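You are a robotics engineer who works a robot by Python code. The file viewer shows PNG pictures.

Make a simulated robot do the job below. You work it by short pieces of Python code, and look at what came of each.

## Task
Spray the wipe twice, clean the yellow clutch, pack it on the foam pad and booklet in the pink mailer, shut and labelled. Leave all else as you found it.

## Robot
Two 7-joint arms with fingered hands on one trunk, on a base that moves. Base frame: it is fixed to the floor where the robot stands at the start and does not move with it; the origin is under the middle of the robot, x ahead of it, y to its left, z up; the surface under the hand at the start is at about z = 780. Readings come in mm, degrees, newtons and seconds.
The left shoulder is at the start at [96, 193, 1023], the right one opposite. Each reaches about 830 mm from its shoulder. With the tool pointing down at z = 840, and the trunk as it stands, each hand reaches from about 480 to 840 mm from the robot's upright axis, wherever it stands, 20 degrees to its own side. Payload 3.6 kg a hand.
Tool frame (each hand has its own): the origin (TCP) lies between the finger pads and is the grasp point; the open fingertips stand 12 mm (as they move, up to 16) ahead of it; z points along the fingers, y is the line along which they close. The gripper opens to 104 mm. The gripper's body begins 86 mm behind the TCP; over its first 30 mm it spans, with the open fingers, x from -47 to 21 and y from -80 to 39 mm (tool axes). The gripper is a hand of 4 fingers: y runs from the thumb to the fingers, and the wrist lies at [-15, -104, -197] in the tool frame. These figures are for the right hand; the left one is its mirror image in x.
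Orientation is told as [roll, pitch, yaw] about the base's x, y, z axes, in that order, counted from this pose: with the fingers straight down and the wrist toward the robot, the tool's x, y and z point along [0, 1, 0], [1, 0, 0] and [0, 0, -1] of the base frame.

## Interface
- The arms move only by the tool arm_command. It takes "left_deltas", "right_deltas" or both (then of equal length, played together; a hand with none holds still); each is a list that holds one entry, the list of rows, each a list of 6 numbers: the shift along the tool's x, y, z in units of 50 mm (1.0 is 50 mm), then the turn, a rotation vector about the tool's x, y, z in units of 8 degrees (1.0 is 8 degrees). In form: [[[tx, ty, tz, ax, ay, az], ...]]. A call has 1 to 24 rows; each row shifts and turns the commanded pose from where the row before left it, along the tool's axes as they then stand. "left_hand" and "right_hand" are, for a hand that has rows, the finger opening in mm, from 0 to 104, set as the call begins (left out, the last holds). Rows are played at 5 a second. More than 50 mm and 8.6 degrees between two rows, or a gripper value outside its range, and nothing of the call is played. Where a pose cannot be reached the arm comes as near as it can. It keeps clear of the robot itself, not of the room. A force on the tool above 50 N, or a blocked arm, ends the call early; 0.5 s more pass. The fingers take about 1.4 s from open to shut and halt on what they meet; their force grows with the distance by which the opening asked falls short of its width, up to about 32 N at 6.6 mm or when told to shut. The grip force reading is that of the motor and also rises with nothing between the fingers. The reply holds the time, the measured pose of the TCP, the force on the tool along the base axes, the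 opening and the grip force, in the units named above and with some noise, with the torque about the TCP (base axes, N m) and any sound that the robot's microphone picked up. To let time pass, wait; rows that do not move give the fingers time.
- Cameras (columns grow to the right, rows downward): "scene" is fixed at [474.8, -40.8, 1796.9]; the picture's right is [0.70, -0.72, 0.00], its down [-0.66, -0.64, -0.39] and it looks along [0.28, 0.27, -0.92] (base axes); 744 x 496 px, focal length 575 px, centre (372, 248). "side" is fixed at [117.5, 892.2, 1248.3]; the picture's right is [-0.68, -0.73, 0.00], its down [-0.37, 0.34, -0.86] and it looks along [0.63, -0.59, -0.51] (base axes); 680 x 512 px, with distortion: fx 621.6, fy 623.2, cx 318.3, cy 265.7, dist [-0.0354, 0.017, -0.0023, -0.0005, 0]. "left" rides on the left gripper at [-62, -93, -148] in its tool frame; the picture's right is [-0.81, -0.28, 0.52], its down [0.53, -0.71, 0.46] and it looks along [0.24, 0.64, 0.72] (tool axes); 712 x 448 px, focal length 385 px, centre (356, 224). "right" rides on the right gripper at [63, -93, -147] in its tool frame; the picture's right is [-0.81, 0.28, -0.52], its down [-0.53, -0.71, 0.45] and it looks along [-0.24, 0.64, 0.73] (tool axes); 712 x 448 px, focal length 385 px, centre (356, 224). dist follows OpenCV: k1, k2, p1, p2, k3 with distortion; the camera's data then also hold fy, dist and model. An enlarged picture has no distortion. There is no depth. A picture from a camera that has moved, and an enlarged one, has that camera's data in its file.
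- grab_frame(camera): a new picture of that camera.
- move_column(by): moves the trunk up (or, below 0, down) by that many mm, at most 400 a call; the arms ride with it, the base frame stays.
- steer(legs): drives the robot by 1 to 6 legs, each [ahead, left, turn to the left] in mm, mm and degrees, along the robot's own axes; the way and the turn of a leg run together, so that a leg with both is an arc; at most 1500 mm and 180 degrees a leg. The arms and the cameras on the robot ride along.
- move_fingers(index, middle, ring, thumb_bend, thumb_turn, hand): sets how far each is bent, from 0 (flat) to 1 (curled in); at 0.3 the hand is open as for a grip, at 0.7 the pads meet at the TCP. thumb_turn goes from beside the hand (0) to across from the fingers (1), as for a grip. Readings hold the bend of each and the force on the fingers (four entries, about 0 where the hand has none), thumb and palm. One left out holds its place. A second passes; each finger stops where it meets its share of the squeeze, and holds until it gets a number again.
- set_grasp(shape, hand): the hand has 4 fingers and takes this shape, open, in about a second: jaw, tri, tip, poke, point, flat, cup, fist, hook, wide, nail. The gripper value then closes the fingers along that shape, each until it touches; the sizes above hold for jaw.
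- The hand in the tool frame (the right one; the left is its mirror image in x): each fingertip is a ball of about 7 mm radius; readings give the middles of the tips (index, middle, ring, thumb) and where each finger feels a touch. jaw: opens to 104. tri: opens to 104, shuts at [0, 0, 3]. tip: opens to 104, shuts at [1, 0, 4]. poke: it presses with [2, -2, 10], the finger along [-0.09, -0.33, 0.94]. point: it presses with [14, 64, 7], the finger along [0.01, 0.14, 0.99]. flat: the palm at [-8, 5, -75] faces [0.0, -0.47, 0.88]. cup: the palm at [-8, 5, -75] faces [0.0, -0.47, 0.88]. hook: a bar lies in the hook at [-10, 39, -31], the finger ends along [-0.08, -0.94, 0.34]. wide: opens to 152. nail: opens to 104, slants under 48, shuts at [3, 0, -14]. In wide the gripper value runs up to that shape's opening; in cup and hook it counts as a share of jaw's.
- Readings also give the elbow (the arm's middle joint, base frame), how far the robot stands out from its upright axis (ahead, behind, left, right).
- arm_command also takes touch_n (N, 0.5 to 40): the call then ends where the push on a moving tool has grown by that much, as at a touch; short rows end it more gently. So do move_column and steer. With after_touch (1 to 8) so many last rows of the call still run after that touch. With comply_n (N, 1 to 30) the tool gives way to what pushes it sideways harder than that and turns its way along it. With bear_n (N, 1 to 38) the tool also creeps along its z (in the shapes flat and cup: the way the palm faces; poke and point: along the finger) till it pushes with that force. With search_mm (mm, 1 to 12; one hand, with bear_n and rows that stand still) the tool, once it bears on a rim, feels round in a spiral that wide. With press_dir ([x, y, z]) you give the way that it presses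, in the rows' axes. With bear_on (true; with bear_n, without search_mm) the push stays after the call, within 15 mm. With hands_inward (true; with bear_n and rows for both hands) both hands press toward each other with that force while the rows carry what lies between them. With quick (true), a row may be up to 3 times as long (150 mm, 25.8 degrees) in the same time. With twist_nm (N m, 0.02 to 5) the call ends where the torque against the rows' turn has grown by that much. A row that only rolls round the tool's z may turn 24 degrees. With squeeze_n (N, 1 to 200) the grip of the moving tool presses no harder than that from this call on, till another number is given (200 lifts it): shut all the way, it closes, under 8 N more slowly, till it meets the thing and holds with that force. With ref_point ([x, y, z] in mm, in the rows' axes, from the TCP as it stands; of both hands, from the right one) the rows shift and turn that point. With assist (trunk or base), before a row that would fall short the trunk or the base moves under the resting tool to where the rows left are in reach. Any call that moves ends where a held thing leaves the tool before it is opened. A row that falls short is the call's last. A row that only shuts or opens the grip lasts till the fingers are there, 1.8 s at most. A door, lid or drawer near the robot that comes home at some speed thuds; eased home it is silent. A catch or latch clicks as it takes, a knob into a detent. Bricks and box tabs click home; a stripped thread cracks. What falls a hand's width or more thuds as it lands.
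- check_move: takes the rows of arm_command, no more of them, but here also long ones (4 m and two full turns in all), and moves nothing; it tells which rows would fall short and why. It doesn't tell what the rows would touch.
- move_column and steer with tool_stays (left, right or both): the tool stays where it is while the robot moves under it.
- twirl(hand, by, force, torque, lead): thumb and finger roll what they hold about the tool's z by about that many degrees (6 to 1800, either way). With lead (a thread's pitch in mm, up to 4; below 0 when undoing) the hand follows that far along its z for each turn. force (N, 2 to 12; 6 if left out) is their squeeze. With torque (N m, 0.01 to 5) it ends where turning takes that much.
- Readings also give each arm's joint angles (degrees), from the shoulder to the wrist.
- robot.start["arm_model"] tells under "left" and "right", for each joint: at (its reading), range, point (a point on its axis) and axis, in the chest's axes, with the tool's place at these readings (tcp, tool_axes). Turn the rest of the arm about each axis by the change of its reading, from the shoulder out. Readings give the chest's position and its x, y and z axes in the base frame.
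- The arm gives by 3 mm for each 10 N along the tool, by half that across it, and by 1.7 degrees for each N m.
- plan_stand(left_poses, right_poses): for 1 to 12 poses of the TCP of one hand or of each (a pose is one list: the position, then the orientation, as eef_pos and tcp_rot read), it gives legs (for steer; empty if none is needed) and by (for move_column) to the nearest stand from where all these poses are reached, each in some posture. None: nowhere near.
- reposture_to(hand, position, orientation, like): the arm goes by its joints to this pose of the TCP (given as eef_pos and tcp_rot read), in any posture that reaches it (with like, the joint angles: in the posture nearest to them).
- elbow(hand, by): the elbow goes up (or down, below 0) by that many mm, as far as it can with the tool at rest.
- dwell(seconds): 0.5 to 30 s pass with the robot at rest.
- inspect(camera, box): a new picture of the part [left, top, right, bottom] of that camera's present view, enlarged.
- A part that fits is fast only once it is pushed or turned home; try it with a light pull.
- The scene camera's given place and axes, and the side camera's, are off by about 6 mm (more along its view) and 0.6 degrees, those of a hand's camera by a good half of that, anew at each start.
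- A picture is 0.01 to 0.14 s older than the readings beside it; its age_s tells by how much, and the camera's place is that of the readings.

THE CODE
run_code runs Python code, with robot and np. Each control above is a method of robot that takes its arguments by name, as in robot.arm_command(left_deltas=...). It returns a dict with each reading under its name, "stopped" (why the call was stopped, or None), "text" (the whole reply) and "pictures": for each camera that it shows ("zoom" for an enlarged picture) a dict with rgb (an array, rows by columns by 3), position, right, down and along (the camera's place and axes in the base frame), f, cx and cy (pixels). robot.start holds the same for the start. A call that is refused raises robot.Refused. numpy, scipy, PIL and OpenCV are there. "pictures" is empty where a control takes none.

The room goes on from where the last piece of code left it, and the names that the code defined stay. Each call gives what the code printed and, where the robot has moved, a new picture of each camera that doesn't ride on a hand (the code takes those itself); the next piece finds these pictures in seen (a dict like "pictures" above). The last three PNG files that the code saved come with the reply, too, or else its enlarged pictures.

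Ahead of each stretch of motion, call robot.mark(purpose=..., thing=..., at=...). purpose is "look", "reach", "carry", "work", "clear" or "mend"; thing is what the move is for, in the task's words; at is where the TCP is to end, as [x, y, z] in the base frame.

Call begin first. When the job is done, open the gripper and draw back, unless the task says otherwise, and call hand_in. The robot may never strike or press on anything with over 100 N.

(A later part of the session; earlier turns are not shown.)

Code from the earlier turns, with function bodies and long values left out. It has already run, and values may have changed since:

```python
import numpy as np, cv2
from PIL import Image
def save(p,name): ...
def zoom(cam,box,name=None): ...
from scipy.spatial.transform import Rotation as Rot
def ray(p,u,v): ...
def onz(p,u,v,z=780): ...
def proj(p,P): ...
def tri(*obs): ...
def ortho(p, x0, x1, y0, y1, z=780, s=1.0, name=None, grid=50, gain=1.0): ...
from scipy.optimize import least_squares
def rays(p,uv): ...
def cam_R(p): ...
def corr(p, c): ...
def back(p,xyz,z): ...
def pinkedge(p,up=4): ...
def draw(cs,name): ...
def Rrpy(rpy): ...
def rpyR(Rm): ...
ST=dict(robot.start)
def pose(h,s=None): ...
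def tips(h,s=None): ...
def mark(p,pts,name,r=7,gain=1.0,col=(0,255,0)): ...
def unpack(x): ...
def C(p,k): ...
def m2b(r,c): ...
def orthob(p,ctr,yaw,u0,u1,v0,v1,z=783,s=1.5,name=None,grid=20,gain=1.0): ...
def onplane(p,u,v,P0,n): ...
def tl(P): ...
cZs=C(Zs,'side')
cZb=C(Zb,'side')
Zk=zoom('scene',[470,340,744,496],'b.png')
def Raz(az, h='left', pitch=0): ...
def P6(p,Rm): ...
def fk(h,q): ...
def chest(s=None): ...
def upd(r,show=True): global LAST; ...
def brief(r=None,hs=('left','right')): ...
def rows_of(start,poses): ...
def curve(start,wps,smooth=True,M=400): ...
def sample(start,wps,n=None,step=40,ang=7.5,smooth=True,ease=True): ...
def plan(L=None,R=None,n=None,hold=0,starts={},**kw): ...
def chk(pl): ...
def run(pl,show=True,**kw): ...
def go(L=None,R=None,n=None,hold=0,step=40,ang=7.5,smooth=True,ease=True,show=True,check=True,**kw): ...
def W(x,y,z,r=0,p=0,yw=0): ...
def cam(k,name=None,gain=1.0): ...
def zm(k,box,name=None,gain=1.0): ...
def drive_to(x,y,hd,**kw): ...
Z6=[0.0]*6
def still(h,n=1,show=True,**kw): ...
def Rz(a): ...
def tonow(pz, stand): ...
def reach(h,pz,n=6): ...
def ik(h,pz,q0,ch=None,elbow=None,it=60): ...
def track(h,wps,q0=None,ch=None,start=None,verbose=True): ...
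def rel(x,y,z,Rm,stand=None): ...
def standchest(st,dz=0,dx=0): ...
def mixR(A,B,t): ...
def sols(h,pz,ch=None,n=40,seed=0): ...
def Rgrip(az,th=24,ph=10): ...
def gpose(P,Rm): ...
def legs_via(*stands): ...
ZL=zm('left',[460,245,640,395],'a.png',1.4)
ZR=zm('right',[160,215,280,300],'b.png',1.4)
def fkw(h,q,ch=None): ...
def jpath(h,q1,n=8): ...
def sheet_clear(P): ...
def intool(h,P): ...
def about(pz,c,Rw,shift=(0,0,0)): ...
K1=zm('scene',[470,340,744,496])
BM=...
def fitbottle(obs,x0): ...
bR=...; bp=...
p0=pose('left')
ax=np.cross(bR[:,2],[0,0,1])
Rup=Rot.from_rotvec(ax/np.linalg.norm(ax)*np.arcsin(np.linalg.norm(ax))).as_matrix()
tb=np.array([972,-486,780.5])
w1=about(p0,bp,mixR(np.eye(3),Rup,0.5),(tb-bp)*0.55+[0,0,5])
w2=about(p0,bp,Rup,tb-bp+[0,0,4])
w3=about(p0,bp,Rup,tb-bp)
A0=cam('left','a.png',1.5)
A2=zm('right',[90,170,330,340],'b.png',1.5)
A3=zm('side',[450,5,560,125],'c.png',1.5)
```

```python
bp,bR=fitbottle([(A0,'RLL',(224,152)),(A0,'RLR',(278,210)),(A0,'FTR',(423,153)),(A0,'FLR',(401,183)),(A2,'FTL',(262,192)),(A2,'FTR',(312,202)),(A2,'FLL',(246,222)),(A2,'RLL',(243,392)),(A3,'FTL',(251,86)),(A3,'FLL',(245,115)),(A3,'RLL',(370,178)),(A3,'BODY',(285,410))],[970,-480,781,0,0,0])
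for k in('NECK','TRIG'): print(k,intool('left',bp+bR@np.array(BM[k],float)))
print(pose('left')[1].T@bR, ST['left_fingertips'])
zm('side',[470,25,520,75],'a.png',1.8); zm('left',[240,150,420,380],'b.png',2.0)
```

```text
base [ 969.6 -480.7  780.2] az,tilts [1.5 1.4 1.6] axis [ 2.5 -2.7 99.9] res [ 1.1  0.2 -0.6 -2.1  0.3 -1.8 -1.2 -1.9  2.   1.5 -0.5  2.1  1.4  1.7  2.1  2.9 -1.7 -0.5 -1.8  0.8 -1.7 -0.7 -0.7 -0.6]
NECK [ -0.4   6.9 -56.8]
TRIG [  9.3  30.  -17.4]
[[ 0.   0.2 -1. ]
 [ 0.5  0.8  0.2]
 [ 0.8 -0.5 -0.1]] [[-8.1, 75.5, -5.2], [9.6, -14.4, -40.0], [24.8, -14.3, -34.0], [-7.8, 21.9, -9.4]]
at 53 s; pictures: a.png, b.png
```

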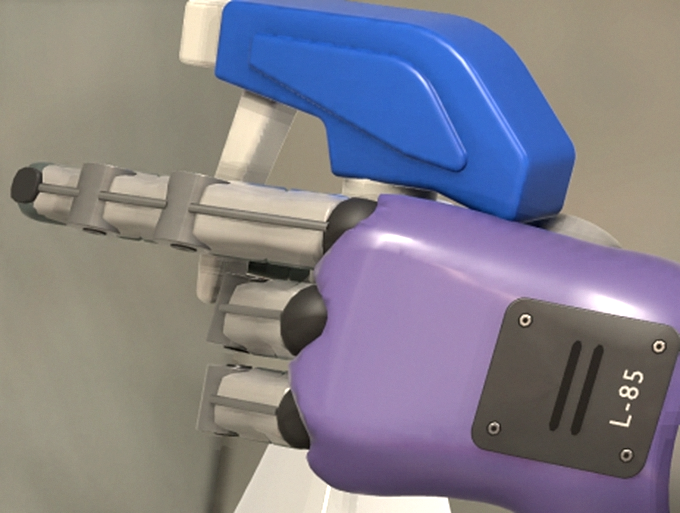

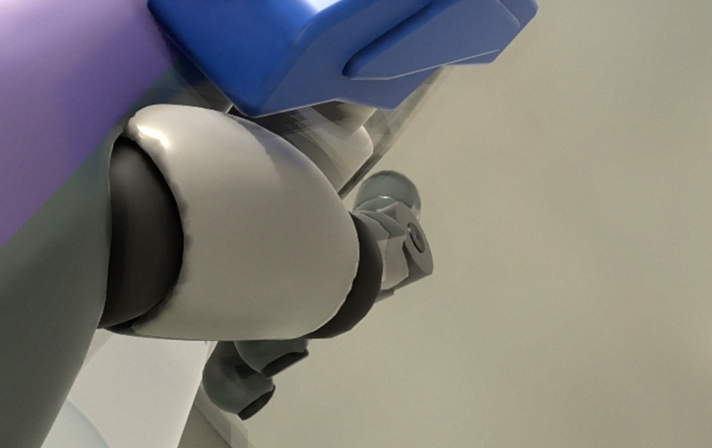

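```python
upd(robot.move_fingers(hand='left',middle=0.86,ring=0.3,thumb_bend=0.3),False); print(ST['left_fingertips'],ST['left_bend'],ST['left_finger forces'])
p0=pose('left'); 
go(L=[(p0[0]+np.array([0,0,-10.5])+p0[1]@np.array([0,1,-2.5]),p0[1]@Rot.from_euler('z',-3,degrees=True).as_matrix())],n=3,hold=1)
zm('side',[470,25,520,75],'a.png',1.8); cam('left','b.png',1.6)
```

```text
[[-8.1, 75.5, -5.2], [8.3, -16.2, -29.8], [27.3, 52.1, -0.9], [-2.4, -60.2, 2.3]] [0.18, 0.86, 0.36, 0.33, 0.96] [0.0, 1.2, 0.1, 0.1, 0.0, 0.0]
t 56.2 stopped None base [221.3, -193.4, -33.6] chest [286.1, -239.5, 1037.2]
  left [1016.3, -518.0, 916.4] [-81.7, -10.1, 57.3] F [1.0, 0.3, 1.3] w 120.2 g 0.6 ff [0.0, 1.3, 0.0, 0.0, 0.1, 0.0] q [111.2, 8.2, -79.9, 44.5, -17.3, -74.7, 172.5] el [668.8, -243.2, 942.7]
  right [735.0, -470.9, 1143.9] [5.1, -35.0, -28.8] F [0.8, 0.8, 0.1] w 0.0 g 31.5 ff [0.1, 0.0, 0.0, 0.0, 0.1, 0.0] q [151.5, 19.5, -76.4, 104.0, -131.7, 86.7, -101.5] el [378.0, -621.7, 1161.4]
  extra {'left_touch': [None, [12.7, 6.2, -32.1], None, None], "left joints allow a turn about the tool's z of": [210.0, -230.0]}
at 57 s; pictures: scene, side, a.png, b.png
```

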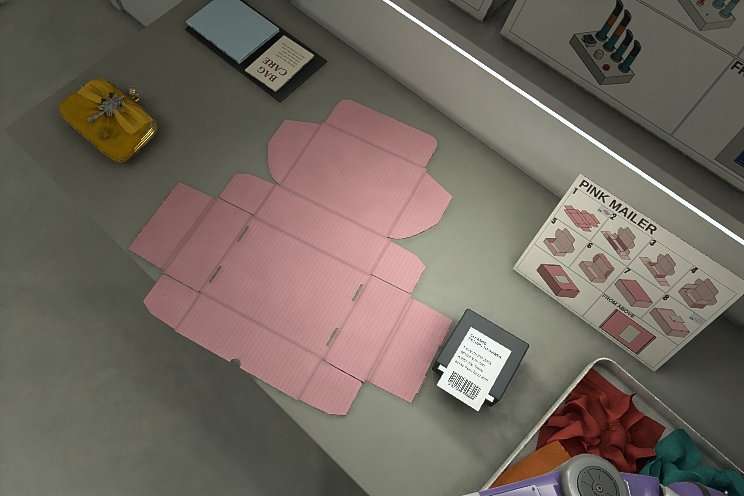

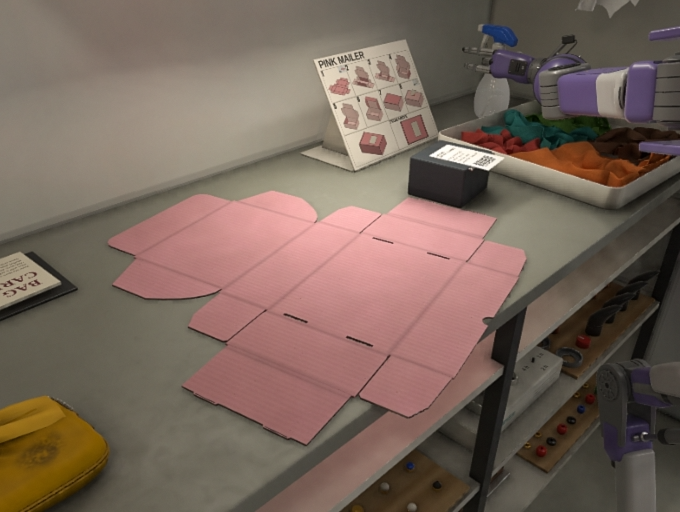

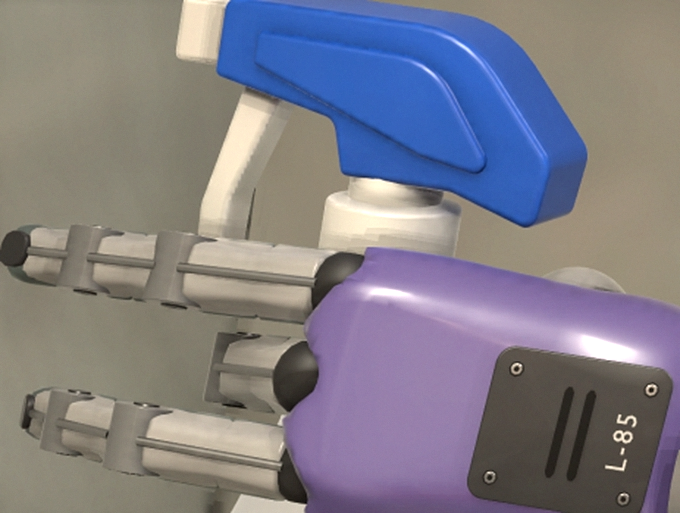

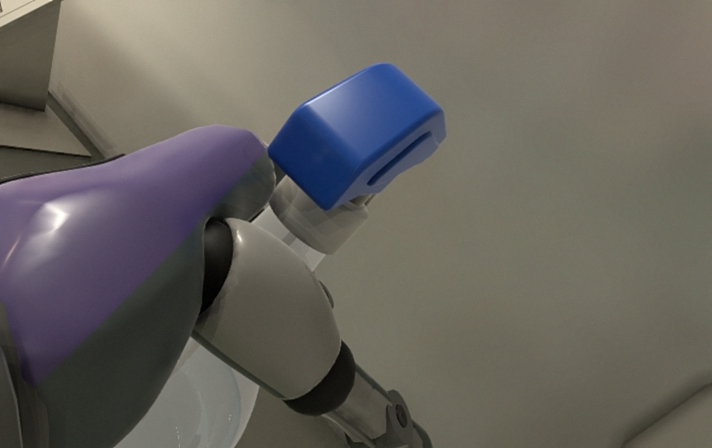

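```python
upd(robot.move_fingers(hand='left',middle=0.42,ring=0.4),False); print(ST['left_fingertips'],ST['left_bend'],ST['left_finger forces'])
A0=zm('left',[240,40,480,280],'a.png',1.4); A2=zm('right',[130,215,250,320],'b.png',1.4); A3=zm('side',[455,15,565,125],'c.png',1.6)
```

```text
[[-8.1, 75.5, -5.2], [11.7, 37.9, 3.1], [28.2, 46.9, -0.1], [-2.4, -60.2, 2.3]] [0.18, 0.47, 0.4, 0.33, 0.96] [0.1, 0.0, 0.0, 0.1, 0.0, 0.1]
at 58 s; pictures: scene, side, a.png, b.png, c.png
```

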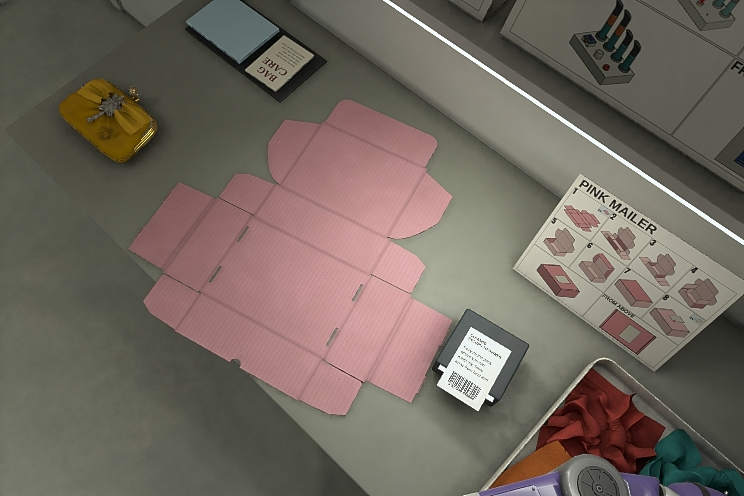

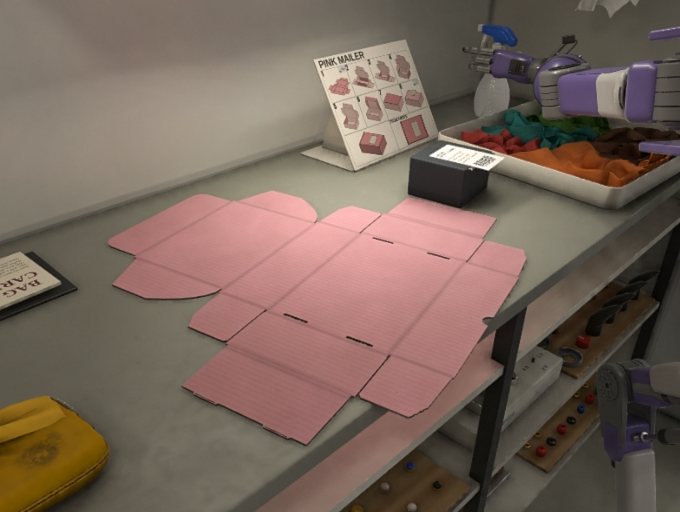

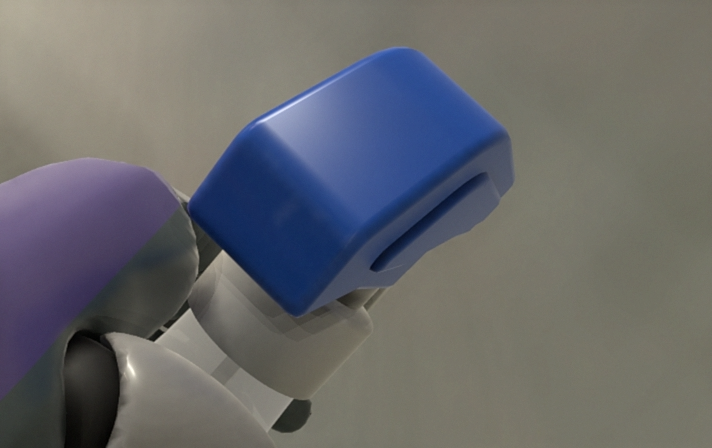

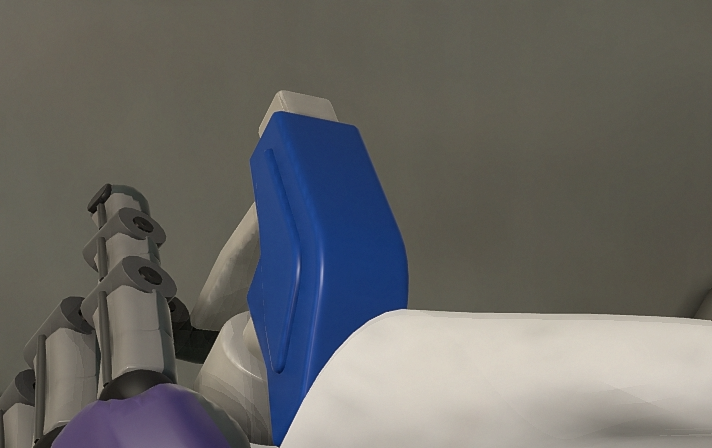

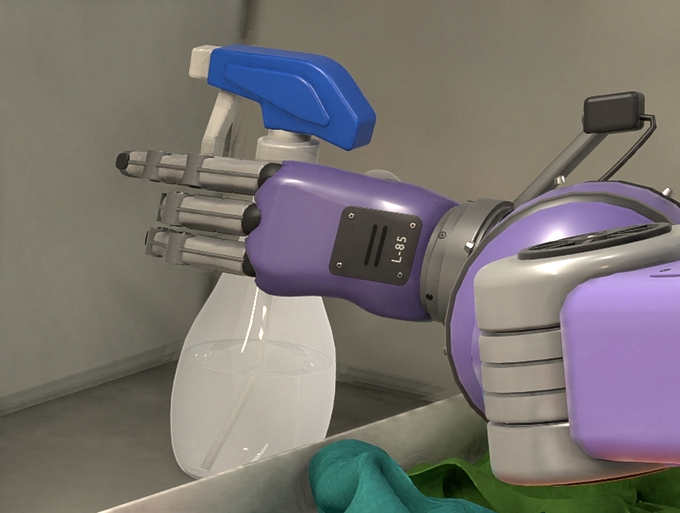

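```python
def fitup(obs,x0):
    def res(x):
        Rm=Rz(x[2]); o=np.array([x[0],x[1],780.])
        return np.concatenate([(proj(p,o+Rm@np.array(BM[k],float))-uv)*((o+[0,0,180]-p['position'])@p['along'])/p['f'] for p,k,uv in obs])
    s=least_squares(res,np.array(x0,float)); print('xy,az',s.x,'res',s.fun.round(1)); return s.x
BM['COLT']=(0,0,172)
bx=fitup([(A0,'RLL',(190,208)),(A0,'RLR',(299,317)),(A0,'FTR',(510,135)),(A0,'FLR',(513,183)),(A0,'NECK',(247,352)),(A2,'FTL',(275,113)),(A2,'FTR',(357,127)),(A2,'FLL',(250,160)),(A3,'FTL',(215,47)),(A3,'FLL',(208,82)),(A3,'RLL',(349,149)),(A3,'COLT',(288,145)),(A3,'BODY',(254,395))],[970,-480,0])
NK=np.array([bx[0],bx[1],915.]); print(intool('left',NK))
GP=np.array([11,-5,1.]); Rg=Rgrip(bx[2]-84,8,3); grip=gpose(NK,Rg); p0=pose('left'); n0=intool('left',NK)
wps=[]
for t,tt in[(0.1,0.35),(0.4,0.7),(0.7,0.9),(1,1)]:
    Rm=mixR(p0[1],Rg,t); wps.append((NK-Rm@(n0+(GP-n0)*tt),Rm))
chk(plan(L=wps)); track('left',wps)
```

```text
xy,az [ 975.6 -487.3    8.7] res [ 0.8  0.8 -0.5 -1.1  0.1  4.7 -9.7  6.1 -0.4 -1.7  1.3  1.6 -1.5  1.2  0.6  2.2 -1.1 -0.5 -1.2 -1.   1.3 -1.1  0.8 -0.4 -0.4  0.6]
[  9.4   3.9 -49.8]
7 rows: every row is in reach
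left fingertips at the last pose, as now bent (base frame): [[1052.0, -465.0, 937.0], [1019.0, -479.0, 916.0], [1027.0, -471.0, 900.0], [923.0, -504.0, 924.0]]
left q [108.8  43.4 -78.9  81.8  -8.8 -33.  171.3] err 0.0 0.0 elbow [710.4 -58.5 955.2] wrist [ 829.6 -321.4  933.5]
at 58 s; pictures: scene, side
```

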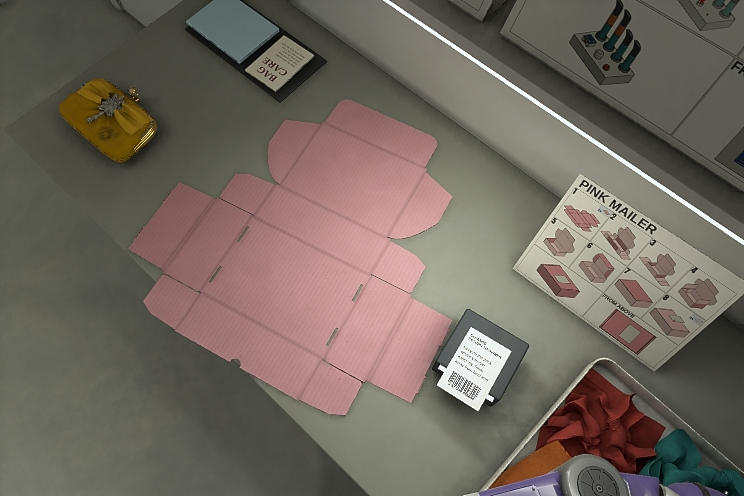

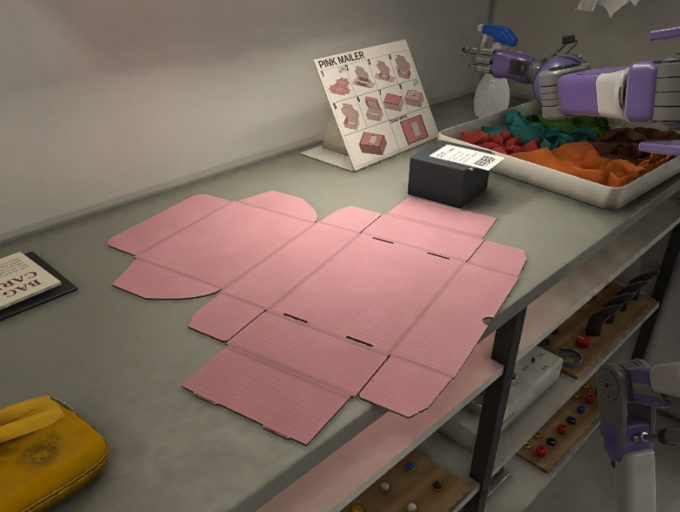

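```python
robot.mark(purpose='reach',thing='spray bottle',at=[float(v) for v in grip[0]])
go(L=wps,n=9,hold=1)
A0=zm('left',[290,110,590,410],'a.png',1.6); A2=zm('right',[130,215,250,320],'b.png',1.5)
mark(A0,tips('left'),'c.png',gain=1.6); print(ST['left_fingertips'])
```

```text
t 59.8 stopped stopped in row 7 (left hand): the arm was blocked (forearm on something outside); the commanded pose is now the measured one base [221.1, -193.5, -33.6] chest [284.9, -238.8, 1038.4]
  left [980.7, -494.1, 926.2] [-81.0, -5.5, 30.6] F [0.5, 0.1, 0.2] w 120.1 g 0.1 ff [0.1, 0.0, 0.0, 0.0, 0.0, 0.0] q [94.6, 30.5, -55.6, 82.3, -16.8, -54.4, 153.5] el [690.2, -110.1, 888.9]
  right [734.7, -471.7, 1142.5] [5.3, -34.9, -28.7] F [-0.6, 0.3, -0.1] w 0.0 g 32.4 ff [0.0, 0.0, 0.0, 0.0, 0.1, 0.1] q [151.5, 19.5, -76.4, 104.0, -131.7, 86.7, -101.5] el [374.3, -625.3, 1159.8]
  extra {"left joints allow a turn about the tool's z of": [60.0, -170.0], 'the left forearm leant on something, up to 25 N': '', 'stops so far': 1, 'stopped in row 7 (left hand)': 'the arm was blocked (forearm on something outside); the commanded pose is now the measured one'}
[[-8.1, 75.5, -5.2], [11.0, 42.8, 3.8], [28.2, 46.9, -0.1], [-2.4, -60.2, 2.3]]
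at 60 s; pictures: scene, side, a.png, b.png, c.png
```

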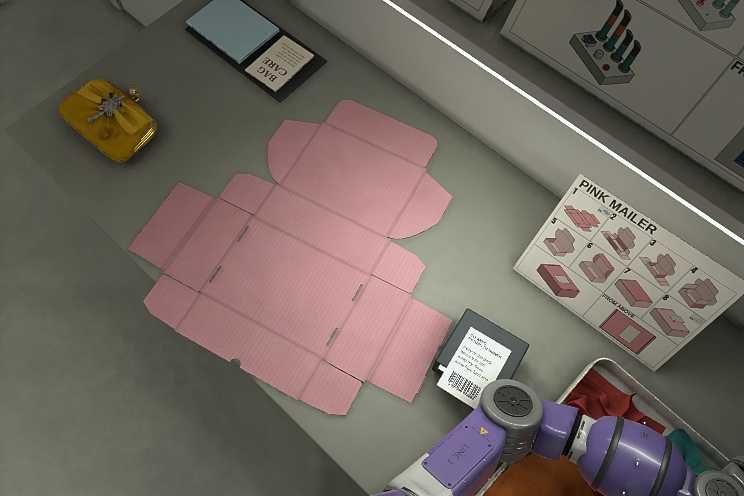

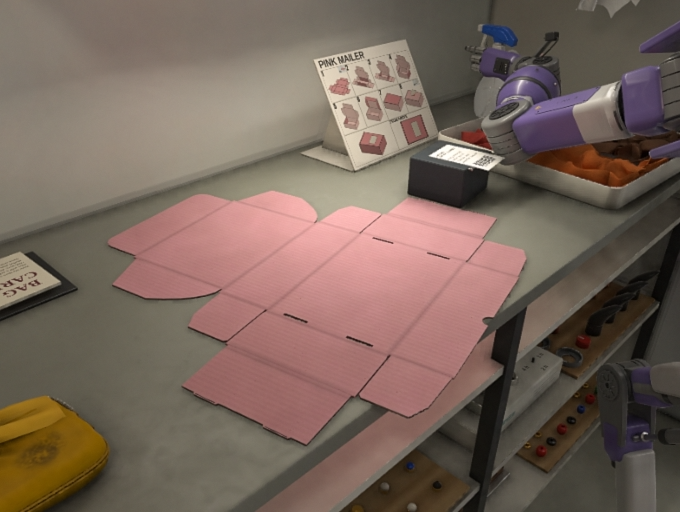

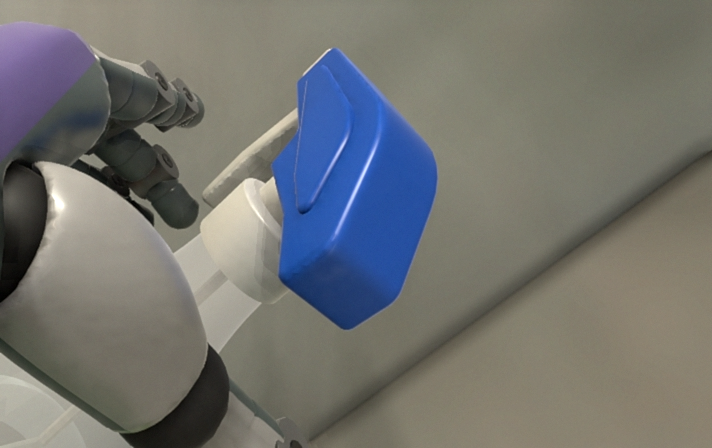

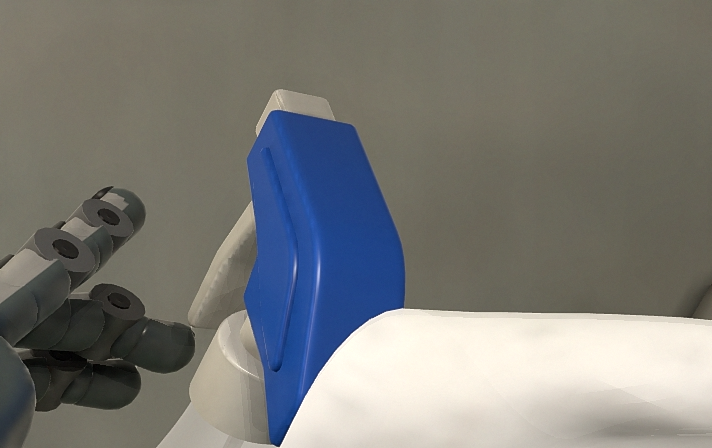

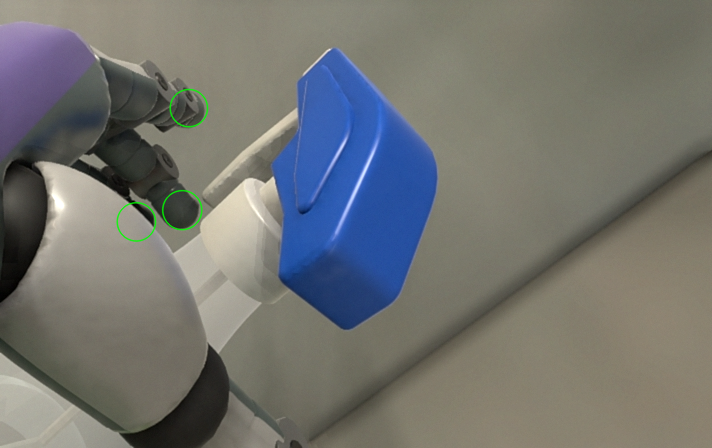

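```python
K3=zm('scene',[420,300,694,496],'a.png'); K4=zm('side',[400,80,680,220],'b.png',1.3)
def ikfix(h,pz,q0,j,val,ch=None):
    q=np.array(q0,float); q[j]=val; cp,cR=ch or chest(); pt=cR.T@(pz[0]-cp); Rt=cR.T@pz[1]
    idx=[i for i in range(7) if i!=j]
    for _ in range(60):
        p,Rm,pts,ax=fk(h,q); e=np.r_[(pt-p)/300,Rot.from_matrix(Rt@Rm.T).as_rotvec()]
        J=np.r_[np.cross(ax,p-pts).T/300,ax.T][:,idx]; dq=np.linalg.solve(J.T@J+1e-4*np.eye(6),J.T@e); dq*=min(1,0.2/max(abs(dq).max(),1e-9)); q[idx]+=np.degrees(dq)
    return q,cp+pts@cR.T
q=ST['left_joint angles']
for th,ph in[(8,3),(16,3),(16,6),(20,6),(24,6),(24,10)]:
    for nm,N_,az in[('here',NK,bx[2]-80),('home',np.array([1012,-540,915.]),22-80)]:
        qq,pts=ikfix('left',gpose(N_,Rgrip(az,th,ph)),q,6,150); print(th,ph,nm,qq,'el',pts[3],'wr',pts[5])
```

```text
8 3 here [ 93.7  37.  -54.1  82.7  -6.6 -37.3 150. ] el [690.6 -74.8 897.8] wr [ 818.4 -332.1  933.5]
8 3 home [ 96.5  16.6 -45.6  61.6 -22.8 -44.5 150. ] el [ 671.6 -182.2  891.3] wr [ 823.3 -425.1  933.5]
16 3 here [107.2  41.  -71.6  83.1   5.5 -41.8 150. ] el [708.8 -69.1 951.2] wr [ 819.8 -336.3  960.8]
16 3 home [107.4  21.6 -64.6  61.5  -4.5 -50.8 150. ] el [ 694.4 -171.7  939.9] wr [ 825.7 -428.9  960.8]
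16 6 here [106.6  41.1 -71.6  83.1   2.4 -40.6 150. ] el [708.2 -67.8 948.8] wr [ 820.  -334.8  955.8]
16 6 home [107.3  22.  -65.5  61.7  -6.7 -49.8 150. ] el [ 694.7 -169.6  938.9] wr [ 825.4 -427.3  955.8]
20 6 here [114.3  41.9 -81.2  82.8   8.8 -41.8 150. ] el [714.1 -69.  977.4] wr [ 821.  -337.9  969.3]
20 6 home [113.4  23.1 -75.2  61.    2.6 -51.4 150. ] el [ 701.5 -169.4  965.6] wr [ 827.2 -430.2  969.3]
24 6 here [122.2  41.6 -91.2  82.2  15.4 -42.3 150. ] el [ 717.6  -73.2 1006.6] wr [ 822.4 -342.   982.5]
24 6 home [119.8  23.1 -85.4  59.8  12.2 -51.8 150. ] el [ 705.  -172.6  993.4] wr [ 829.5 -433.8  982.5]
24 10 here [121.5  42.  -91.3  82.4  11.2 -40.8 150. ] el [ 717.3  -70.7 1003.7] wr [ 822.7 -338.9  976.2]
24 10 home [119.7  23.7 -86.7  60.5   9.3 -50.6 150. ] el [ 705.8 -169.3  992.6] wr [ 829.  -430.7  976.2]
at 60 s; pictures: a.png, b.png
```

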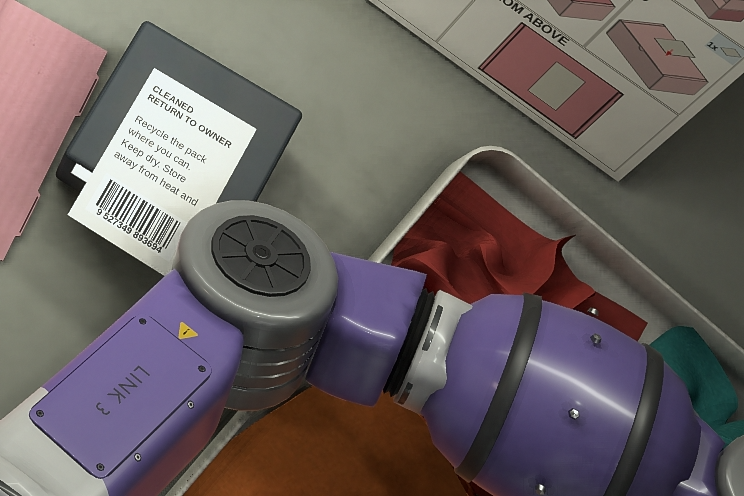

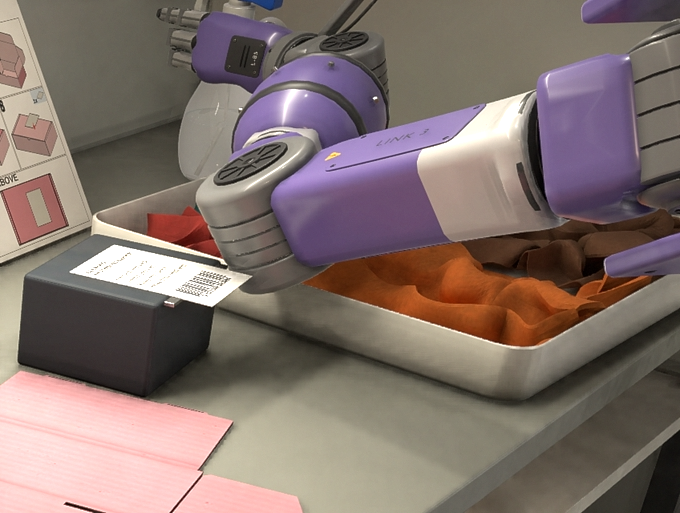

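```python
bx2=fitup([(A0,'RLL',(281,277)),(A0,'RLR',(347,329)),(A0,'FTL',(333,49)),(A0,'FLL',(298,82)),(A0,'NECK',(237,263)),(A0,'TRIG',(211,200)),(A2,'FTL',(272,111)),(A2,'FTR',(353,125)),(A2,'FLL',(247,158)),(A3,'FTL',(215,47)),(A3,'FLL',(208,82)),(A3,'RLL',(349,149)),(A3,'COLT',(288,145)),(A3,'BODY',(254,395))],[970,-480,0])
robot.mark(purpose='mend',thing='spray bottle',at=[float(v) for v in pose('left')[0]])
upd(robot.elbow(hand='left',by=45))
print(tips('left'))
NK=np.array([bx2[0],bx2[1],914.]); GP=np.array([11,-5,2.]); Rg=Rgrip(bx2[2]-84,21,5); grip=gpose(NK,Rg); p0=pose('left'); print(intool('left',NK))
TR=np.array([bx2[0],bx2[1],780])+Rz(bx2[2])@np.array([46,0,147.4])
for pz in sample(p0,[grip],n=5,ease=False):
    seg=pz[0]+np.linspace([11,42.8,3.8],[11,52,-14],8)@pz[1].T
    tp=TR+np.array([Rz(bx2[2])@[0,l,0] for l in(-6,0,6)])
    print(np.linalg.norm(seg[:,None]-tp[None],axis=2).min().round(1),seg[0],ikfix('left',pz,ST['left_joint angles'],6,150)[1][3])
```

```text
xy,az [ 974.4 -484.8    6.5] res [-0.1  2.  -1.5  0.5  1.1 -1.5 -0.2 -0.4 -0.7  0.4 -0.2  1.   1.4 -0.1 -0.9 -0.1  0.8  0.5 -1.1 -0.3 -1.1 -0.8 -0.1 -0.3  0.4  0.1 -0.8  1.3]
t 61.0 stopped None base [221.3, -193.4, -33.6] chest [285.6, -238.5, 1037.1]
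  left [982.7, -494.3, 925.3] [-81.1, -5.7, 30.7] F [-0.9, 0.1, 0.4] w 120.1 g 0.0 ff [0.1, 0.0, 0.1, 0.1, 0.1, 0.0] q [105.4, 34.8, -73.7, 82.3, -12.5, -57.1, 166.3] el [707.7, -100.9, 932.5]
  right [735.6, -470.8, 1143.0] [5.1, -35.0, -28.7] F [-0.2, 0.5, -0.9] w 0.0 g 31.7 ff [0.1, 0.0, 0.0, 0.1, 0.1, 0.0] q [151.6, 19.5, -76.4, 104.0, -131.7, 86.7, -101.6] el [375.3, -626.7, 1159.7]
  extra {'the left forearm leant on something, up to 11 N': '', 'stops so far': 1}
[[1044.6 -453.1  941.6]
 [1021.3 -473.7  918.2]
 [1022.9 -465.2  902.3]
 [ 932.4 -527.3  921.3]]
[ 12.8  -3.4 -10.6]
9.1 [1021.7 -474.4  918.2] [692.5 -98.7 899.1]
9.1 [1021.9 -475.1  918.1] [701.6 -83.9 921.6]
9.0 [1022.  -475.9  917.9] [708.6 -72.  945.8]
9.0 [1021.8 -476.7  917.6] [713.7 -63.1 971.6]
9.0 [1021.6 -477.6  917.2] [716.7 -57.9 998.7]
at 61 s; pictures: scene, side
```

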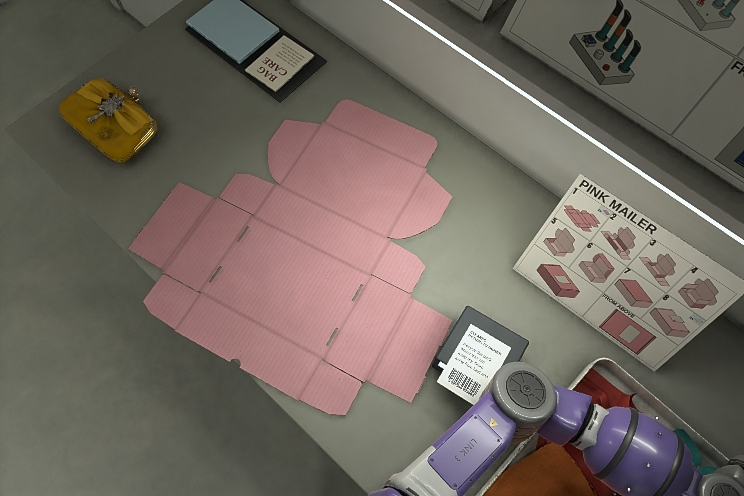

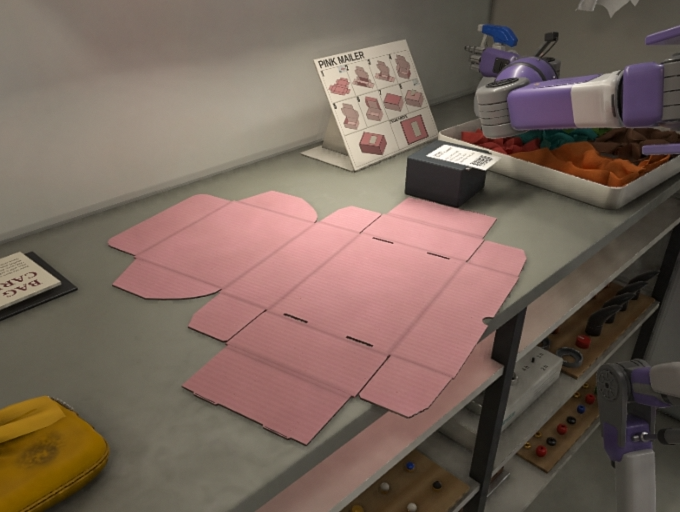

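```python
n0=intool('left',NK); az0=np.degrees(np.arctan2(p0[1][1,2],p0[1][0,2])); az1=bx2[2]-84; print(az0,az1)
wps=[]
for a_,th,tt in[(az0,16,0.3),(az0-4,21,0.6),(az0-11,21,0.85),(az1,21,1)]:
    Rm=Rgrip(a_,th,5); wps.append((NK-Rm@(n0+(GP-n0)*tt),Rm))
rows=rows_of(p0,wps); print(np.round(rows,2))
robot.mark(purpose='reach',thing='spray bottle',at=[float(v) for v in grip[0]])
run({'left_deltas':[rows+[Z6]]})
A0=zm('left',[290,110,590,410],'a.png',1.6); A2=zm('right',[130,215,250,320],'b.png',1.5)
mark(A0,tips('left'),'c.png',gain=1.6); print(ST['left_fingertips'])
```

```text
-58.40894727543323 -77.5270995256552
[[ 0.   0.  -0.1  0.1  0.9 -0.1]
 [ 0.  -0.  -0.1  0.5  0.6  0.2]
 [ 0.  -0.  -0.1  0.8 -0.1  0.3]
 [ 0.  -0.  -0.   0.9 -0.1  0.4]]
t 62.5 stopped None base [221.3, -193.4, -33.6] chest [285.5, -238.4, 1037.5]
  left [978.1, -486.0, 926.2] [-68.9, -4.6, 10.5] F [-0.2, 1.3, -0.1] w 120.1 g 0.1 ff [0.0, 0.0, 0.0, 0.0, 0.1, 0.0] q [110.2, 43.4, -73.2, 82.1, 17.8, -35.0, 135.8] el [714.4, -59.6, 962.9]
  right [735.5, -470.9, 1142.9] [5.1, -35.0, -28.7] F [0.2, 0.5, 0.9] w 0.0 g 32.2 ff [0.1, 0.0, 0.0, 0.1, 0.1, 0.1] q [151.5, 19.5, -76.4, 104.0, -131.7, 86.7, -101.5] el [377.5, -624.1, 1158.9]
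  extra {"left joints allow a turn about the tool's z of": [90.0, -100.0], 'stops so far': 1}
[[-8.1, 75.5, -5.2], [11.0, 42.8, 3.8], [28.2, 46.9, -0.1], [-2.4, -60.2, 2.3]]
at 63 s; pictures: scene, side, a.png, b.png, c.png
```

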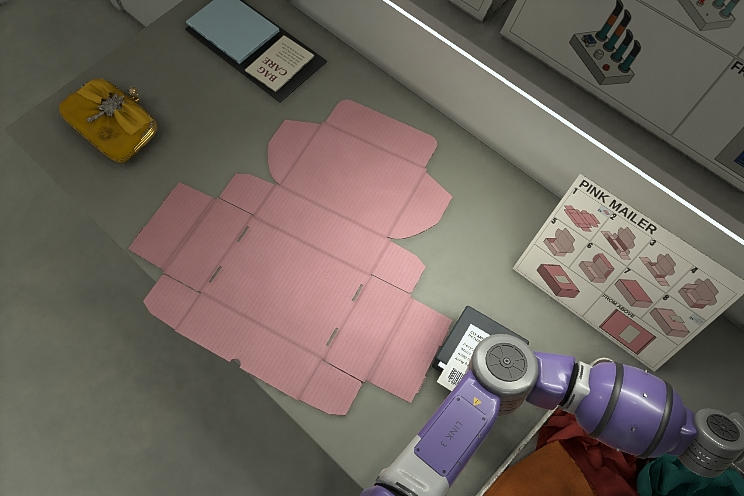

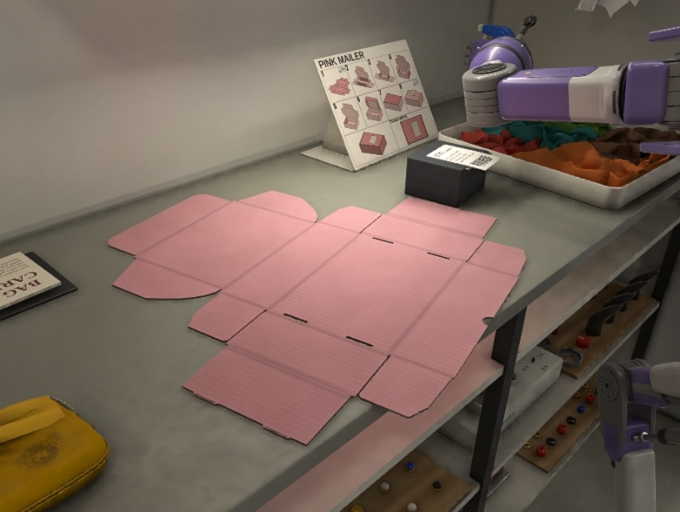

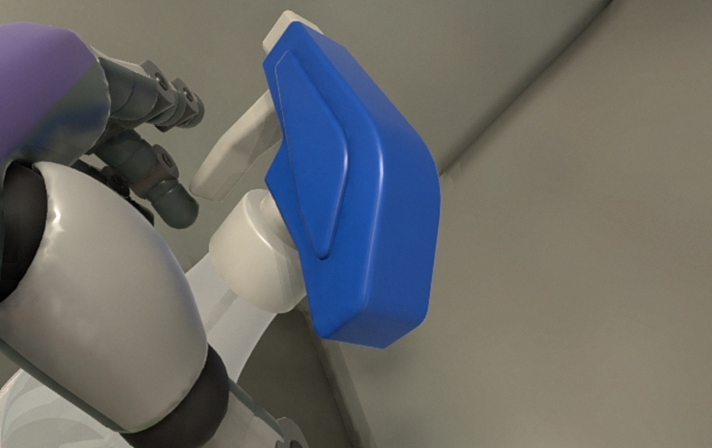

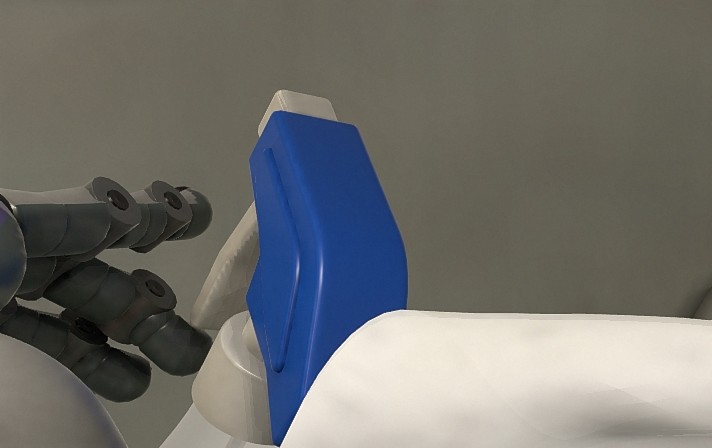

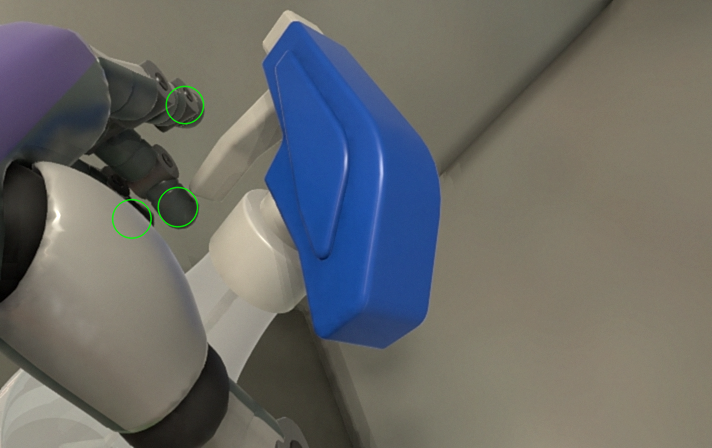

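```python
print('right cam tips pred',proj(A2,tips('left')[:3]),'obs (188,212) (186,351) (125,378)')
print('left cam tips pred',proj(A0,tips('left')[:3]))
for k,a,c in[('idx',(186,107),(188,212)),('mid',(179,209),(186,351)),('FLL',(263,64),(250,160)),('FTL',(296,23),(275,113)),('trigL',(193,189),(193,325))]:
    P=tri((A0,*a),(A2,*c)); print(k,intool('left',P[0]),P[1])
bx3=fitup([(A0,'RLL',(318,337)),(A0,'RLR',(386,348)),(A0,'FTL',(296,23)),(A0,'FLL',(263,64)),(A0,'NECK',(249,280)),(A0,'TRIG',(205,193)),(A2,'FTL',(275,113)),(A2,'FTR',(357,127)),(A2,'FLL',(250,160))],[970,-480,0])
for nm,P in[('neck',[0,0,134]),('trig',[46,0,147.4]),('trigface',[49.5,0,154])]: print(nm,intool('left',np.array([bx3[0],bx3[1],780])+Rz(bx3[2])@np.array(P,float)))
```

```text
right cam tips pred [[190.4 218.2]
 [188.7 355.5]
 [126.5 381.8]] obs (188,212) (186,351) (125,378)
left cam tips pred [[184.3 104.5]
 [177.3 206.6]
 [131.4 218.4]]
idx [-8.2 76.3 -5. ] [1.5, 1.5]
mid [ 7.1 37.  -2.2] [1.0, 1.0]
FLL [-44.2  49.4 -24.5] [2.0, 2.0]
FTL [-59.1  49.6 -30.1] [2.2, 2.2]
trigL [ -3.6  33.2 -10.7] [0.8, 0.8]
xy,az [ 975.5 -486.4    7. ] res [ 1.   0.8 -1.9  0.3 -0.1 -2.4 -0.5 -1.4  0.5 -1.3 -1.9 -0.7  1.9  1.3 -0.7  1.1  1.3  1.9]
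neck [11.2 -3.6  4.2]
trig [ 1.2 43.3  3.3]
trigface [-4.8 47.3  1.2]
at 63 s; pictures: none, as the robot has not moved
```

```python
robot.mark(purpose='work',thing='spray bottle',at=[float(v) for v in pose('left')[0]])
def fing(h='left',**kw):
    r=upd(robot.move_fingers(hand=h,**kw),False); fs(h,r); return r
def fs(h,r=None):
    r=r or LAST
    print('t',ST['time'],'tips',ST[h+'_fingertips'],'bend',ST[h+'_bend'],'ff',ST[h+'_finger forces'],'touch',r.get(h+'_touch'),'F',r.get(h+'_mean force'),{k:v for k,v in r.items() if 'sound' in k or 'heard' in k})
fing(index=0.27,middle=0.585,ring=0.58,thumb_bend=0.565)
A0=zm('left',[290,110,590,410],'a.png',1.6); A2=zm('right',[130,215,250,320],'b.png',1.5)
```

```text
t 63.7 tips [[-6.5, 63.0, 1.3], [10.7, 23.4, 4.2], [28.2, 23.6, 0.6], [-7.0, -28.4, 2.7]] bend [0.27, 0.58, 0.57, 0.52, 0.96] ff [0.0, 0.1, 0.0, 0.1, 0.1, 0.1] touch None F [-0.15, -0.04, -0.09] {}
at 64 s; pictures: scene, side, a.png, b.png
```

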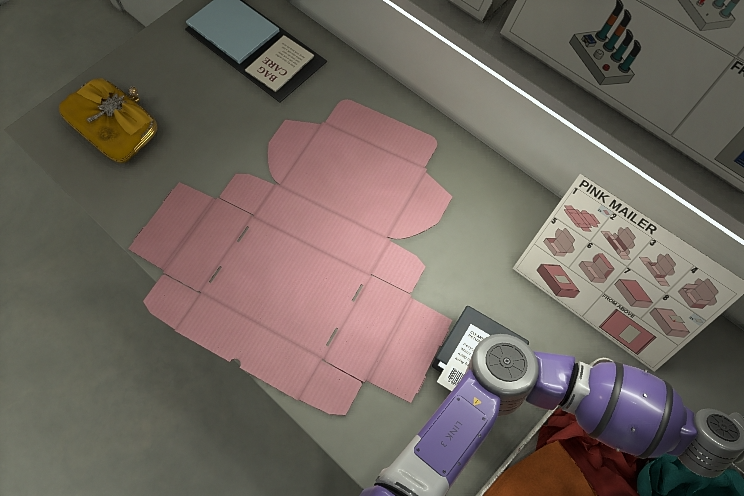

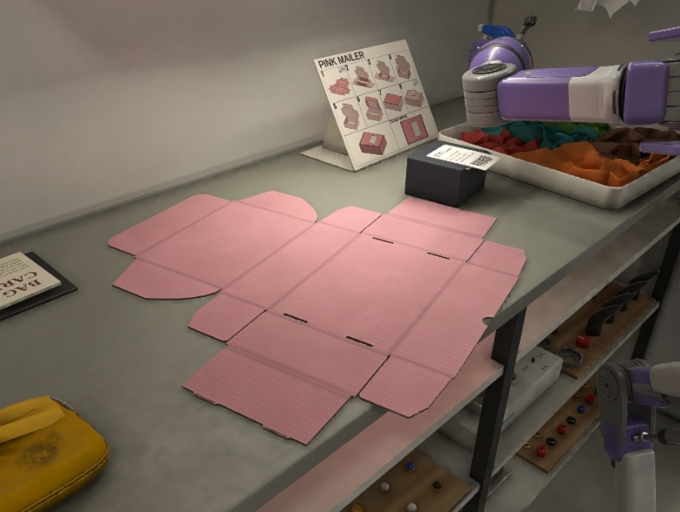

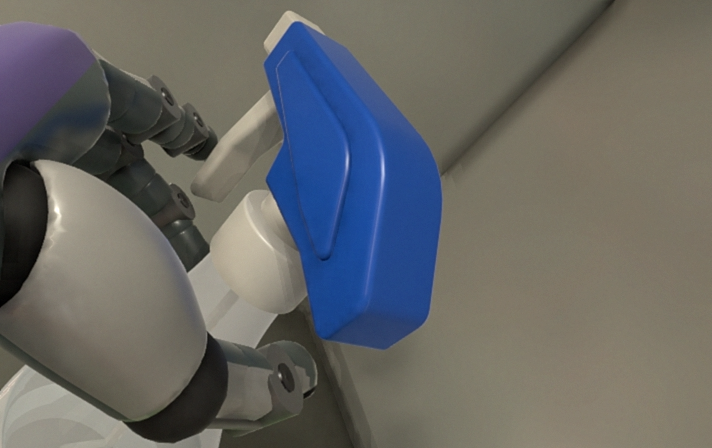

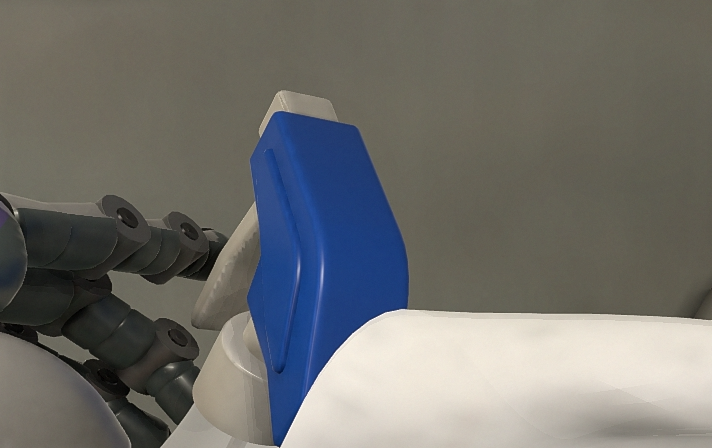

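```python
fing(middle=0.655,ring=0.63,thumb_bend=0.61,thumb_turn=1.0)
A0=zm('left',[290,110,590,410],'a.png',1.6); A2=zm('right',[130,215,250,320],'b.png',1.5)
r=upd(robot.dwell(seconds=0.5),False); fs('left')
```

```text
t 64.8 tips [[-6.5, 63.0, 1.3], [11.8, 16.2, 5.6], [27.0, 16.1, -0.1], [0.9, -24.9, 4.0]] bend [0.27, 0.62, 0.64, 0.59, 1.0] ff [0.0, 7.1, 4.3, 0.0, 11.3, 0.0] touch [None, [12.0, 11.7, 6.2], [30.1, 13.4, 4.4], [2.1, -19.6, 4.1]] F [1.27, -0.08, 1.67] {}
t 65.3 tips [[-6.5, 63.0, 1.3], [11.8, 16.2, 5.6], [27.0, 16.1, -0.1], [0.9, -24.9, 4.0]] bend [0.27, 0.62, 0.64, 0.59, 1.0] ff [0.0, 7.2, 4.4, 0.1, 11.4, 0.0] touch [None, [11.7, 10.8, 6.0], [30.1, 13.6, 4.9], [2.1, -19.5, 3.3]] F [1.24, 0.03, 3.83] {}
at 65 s; pictures: scene, side, a.png, b.png
```

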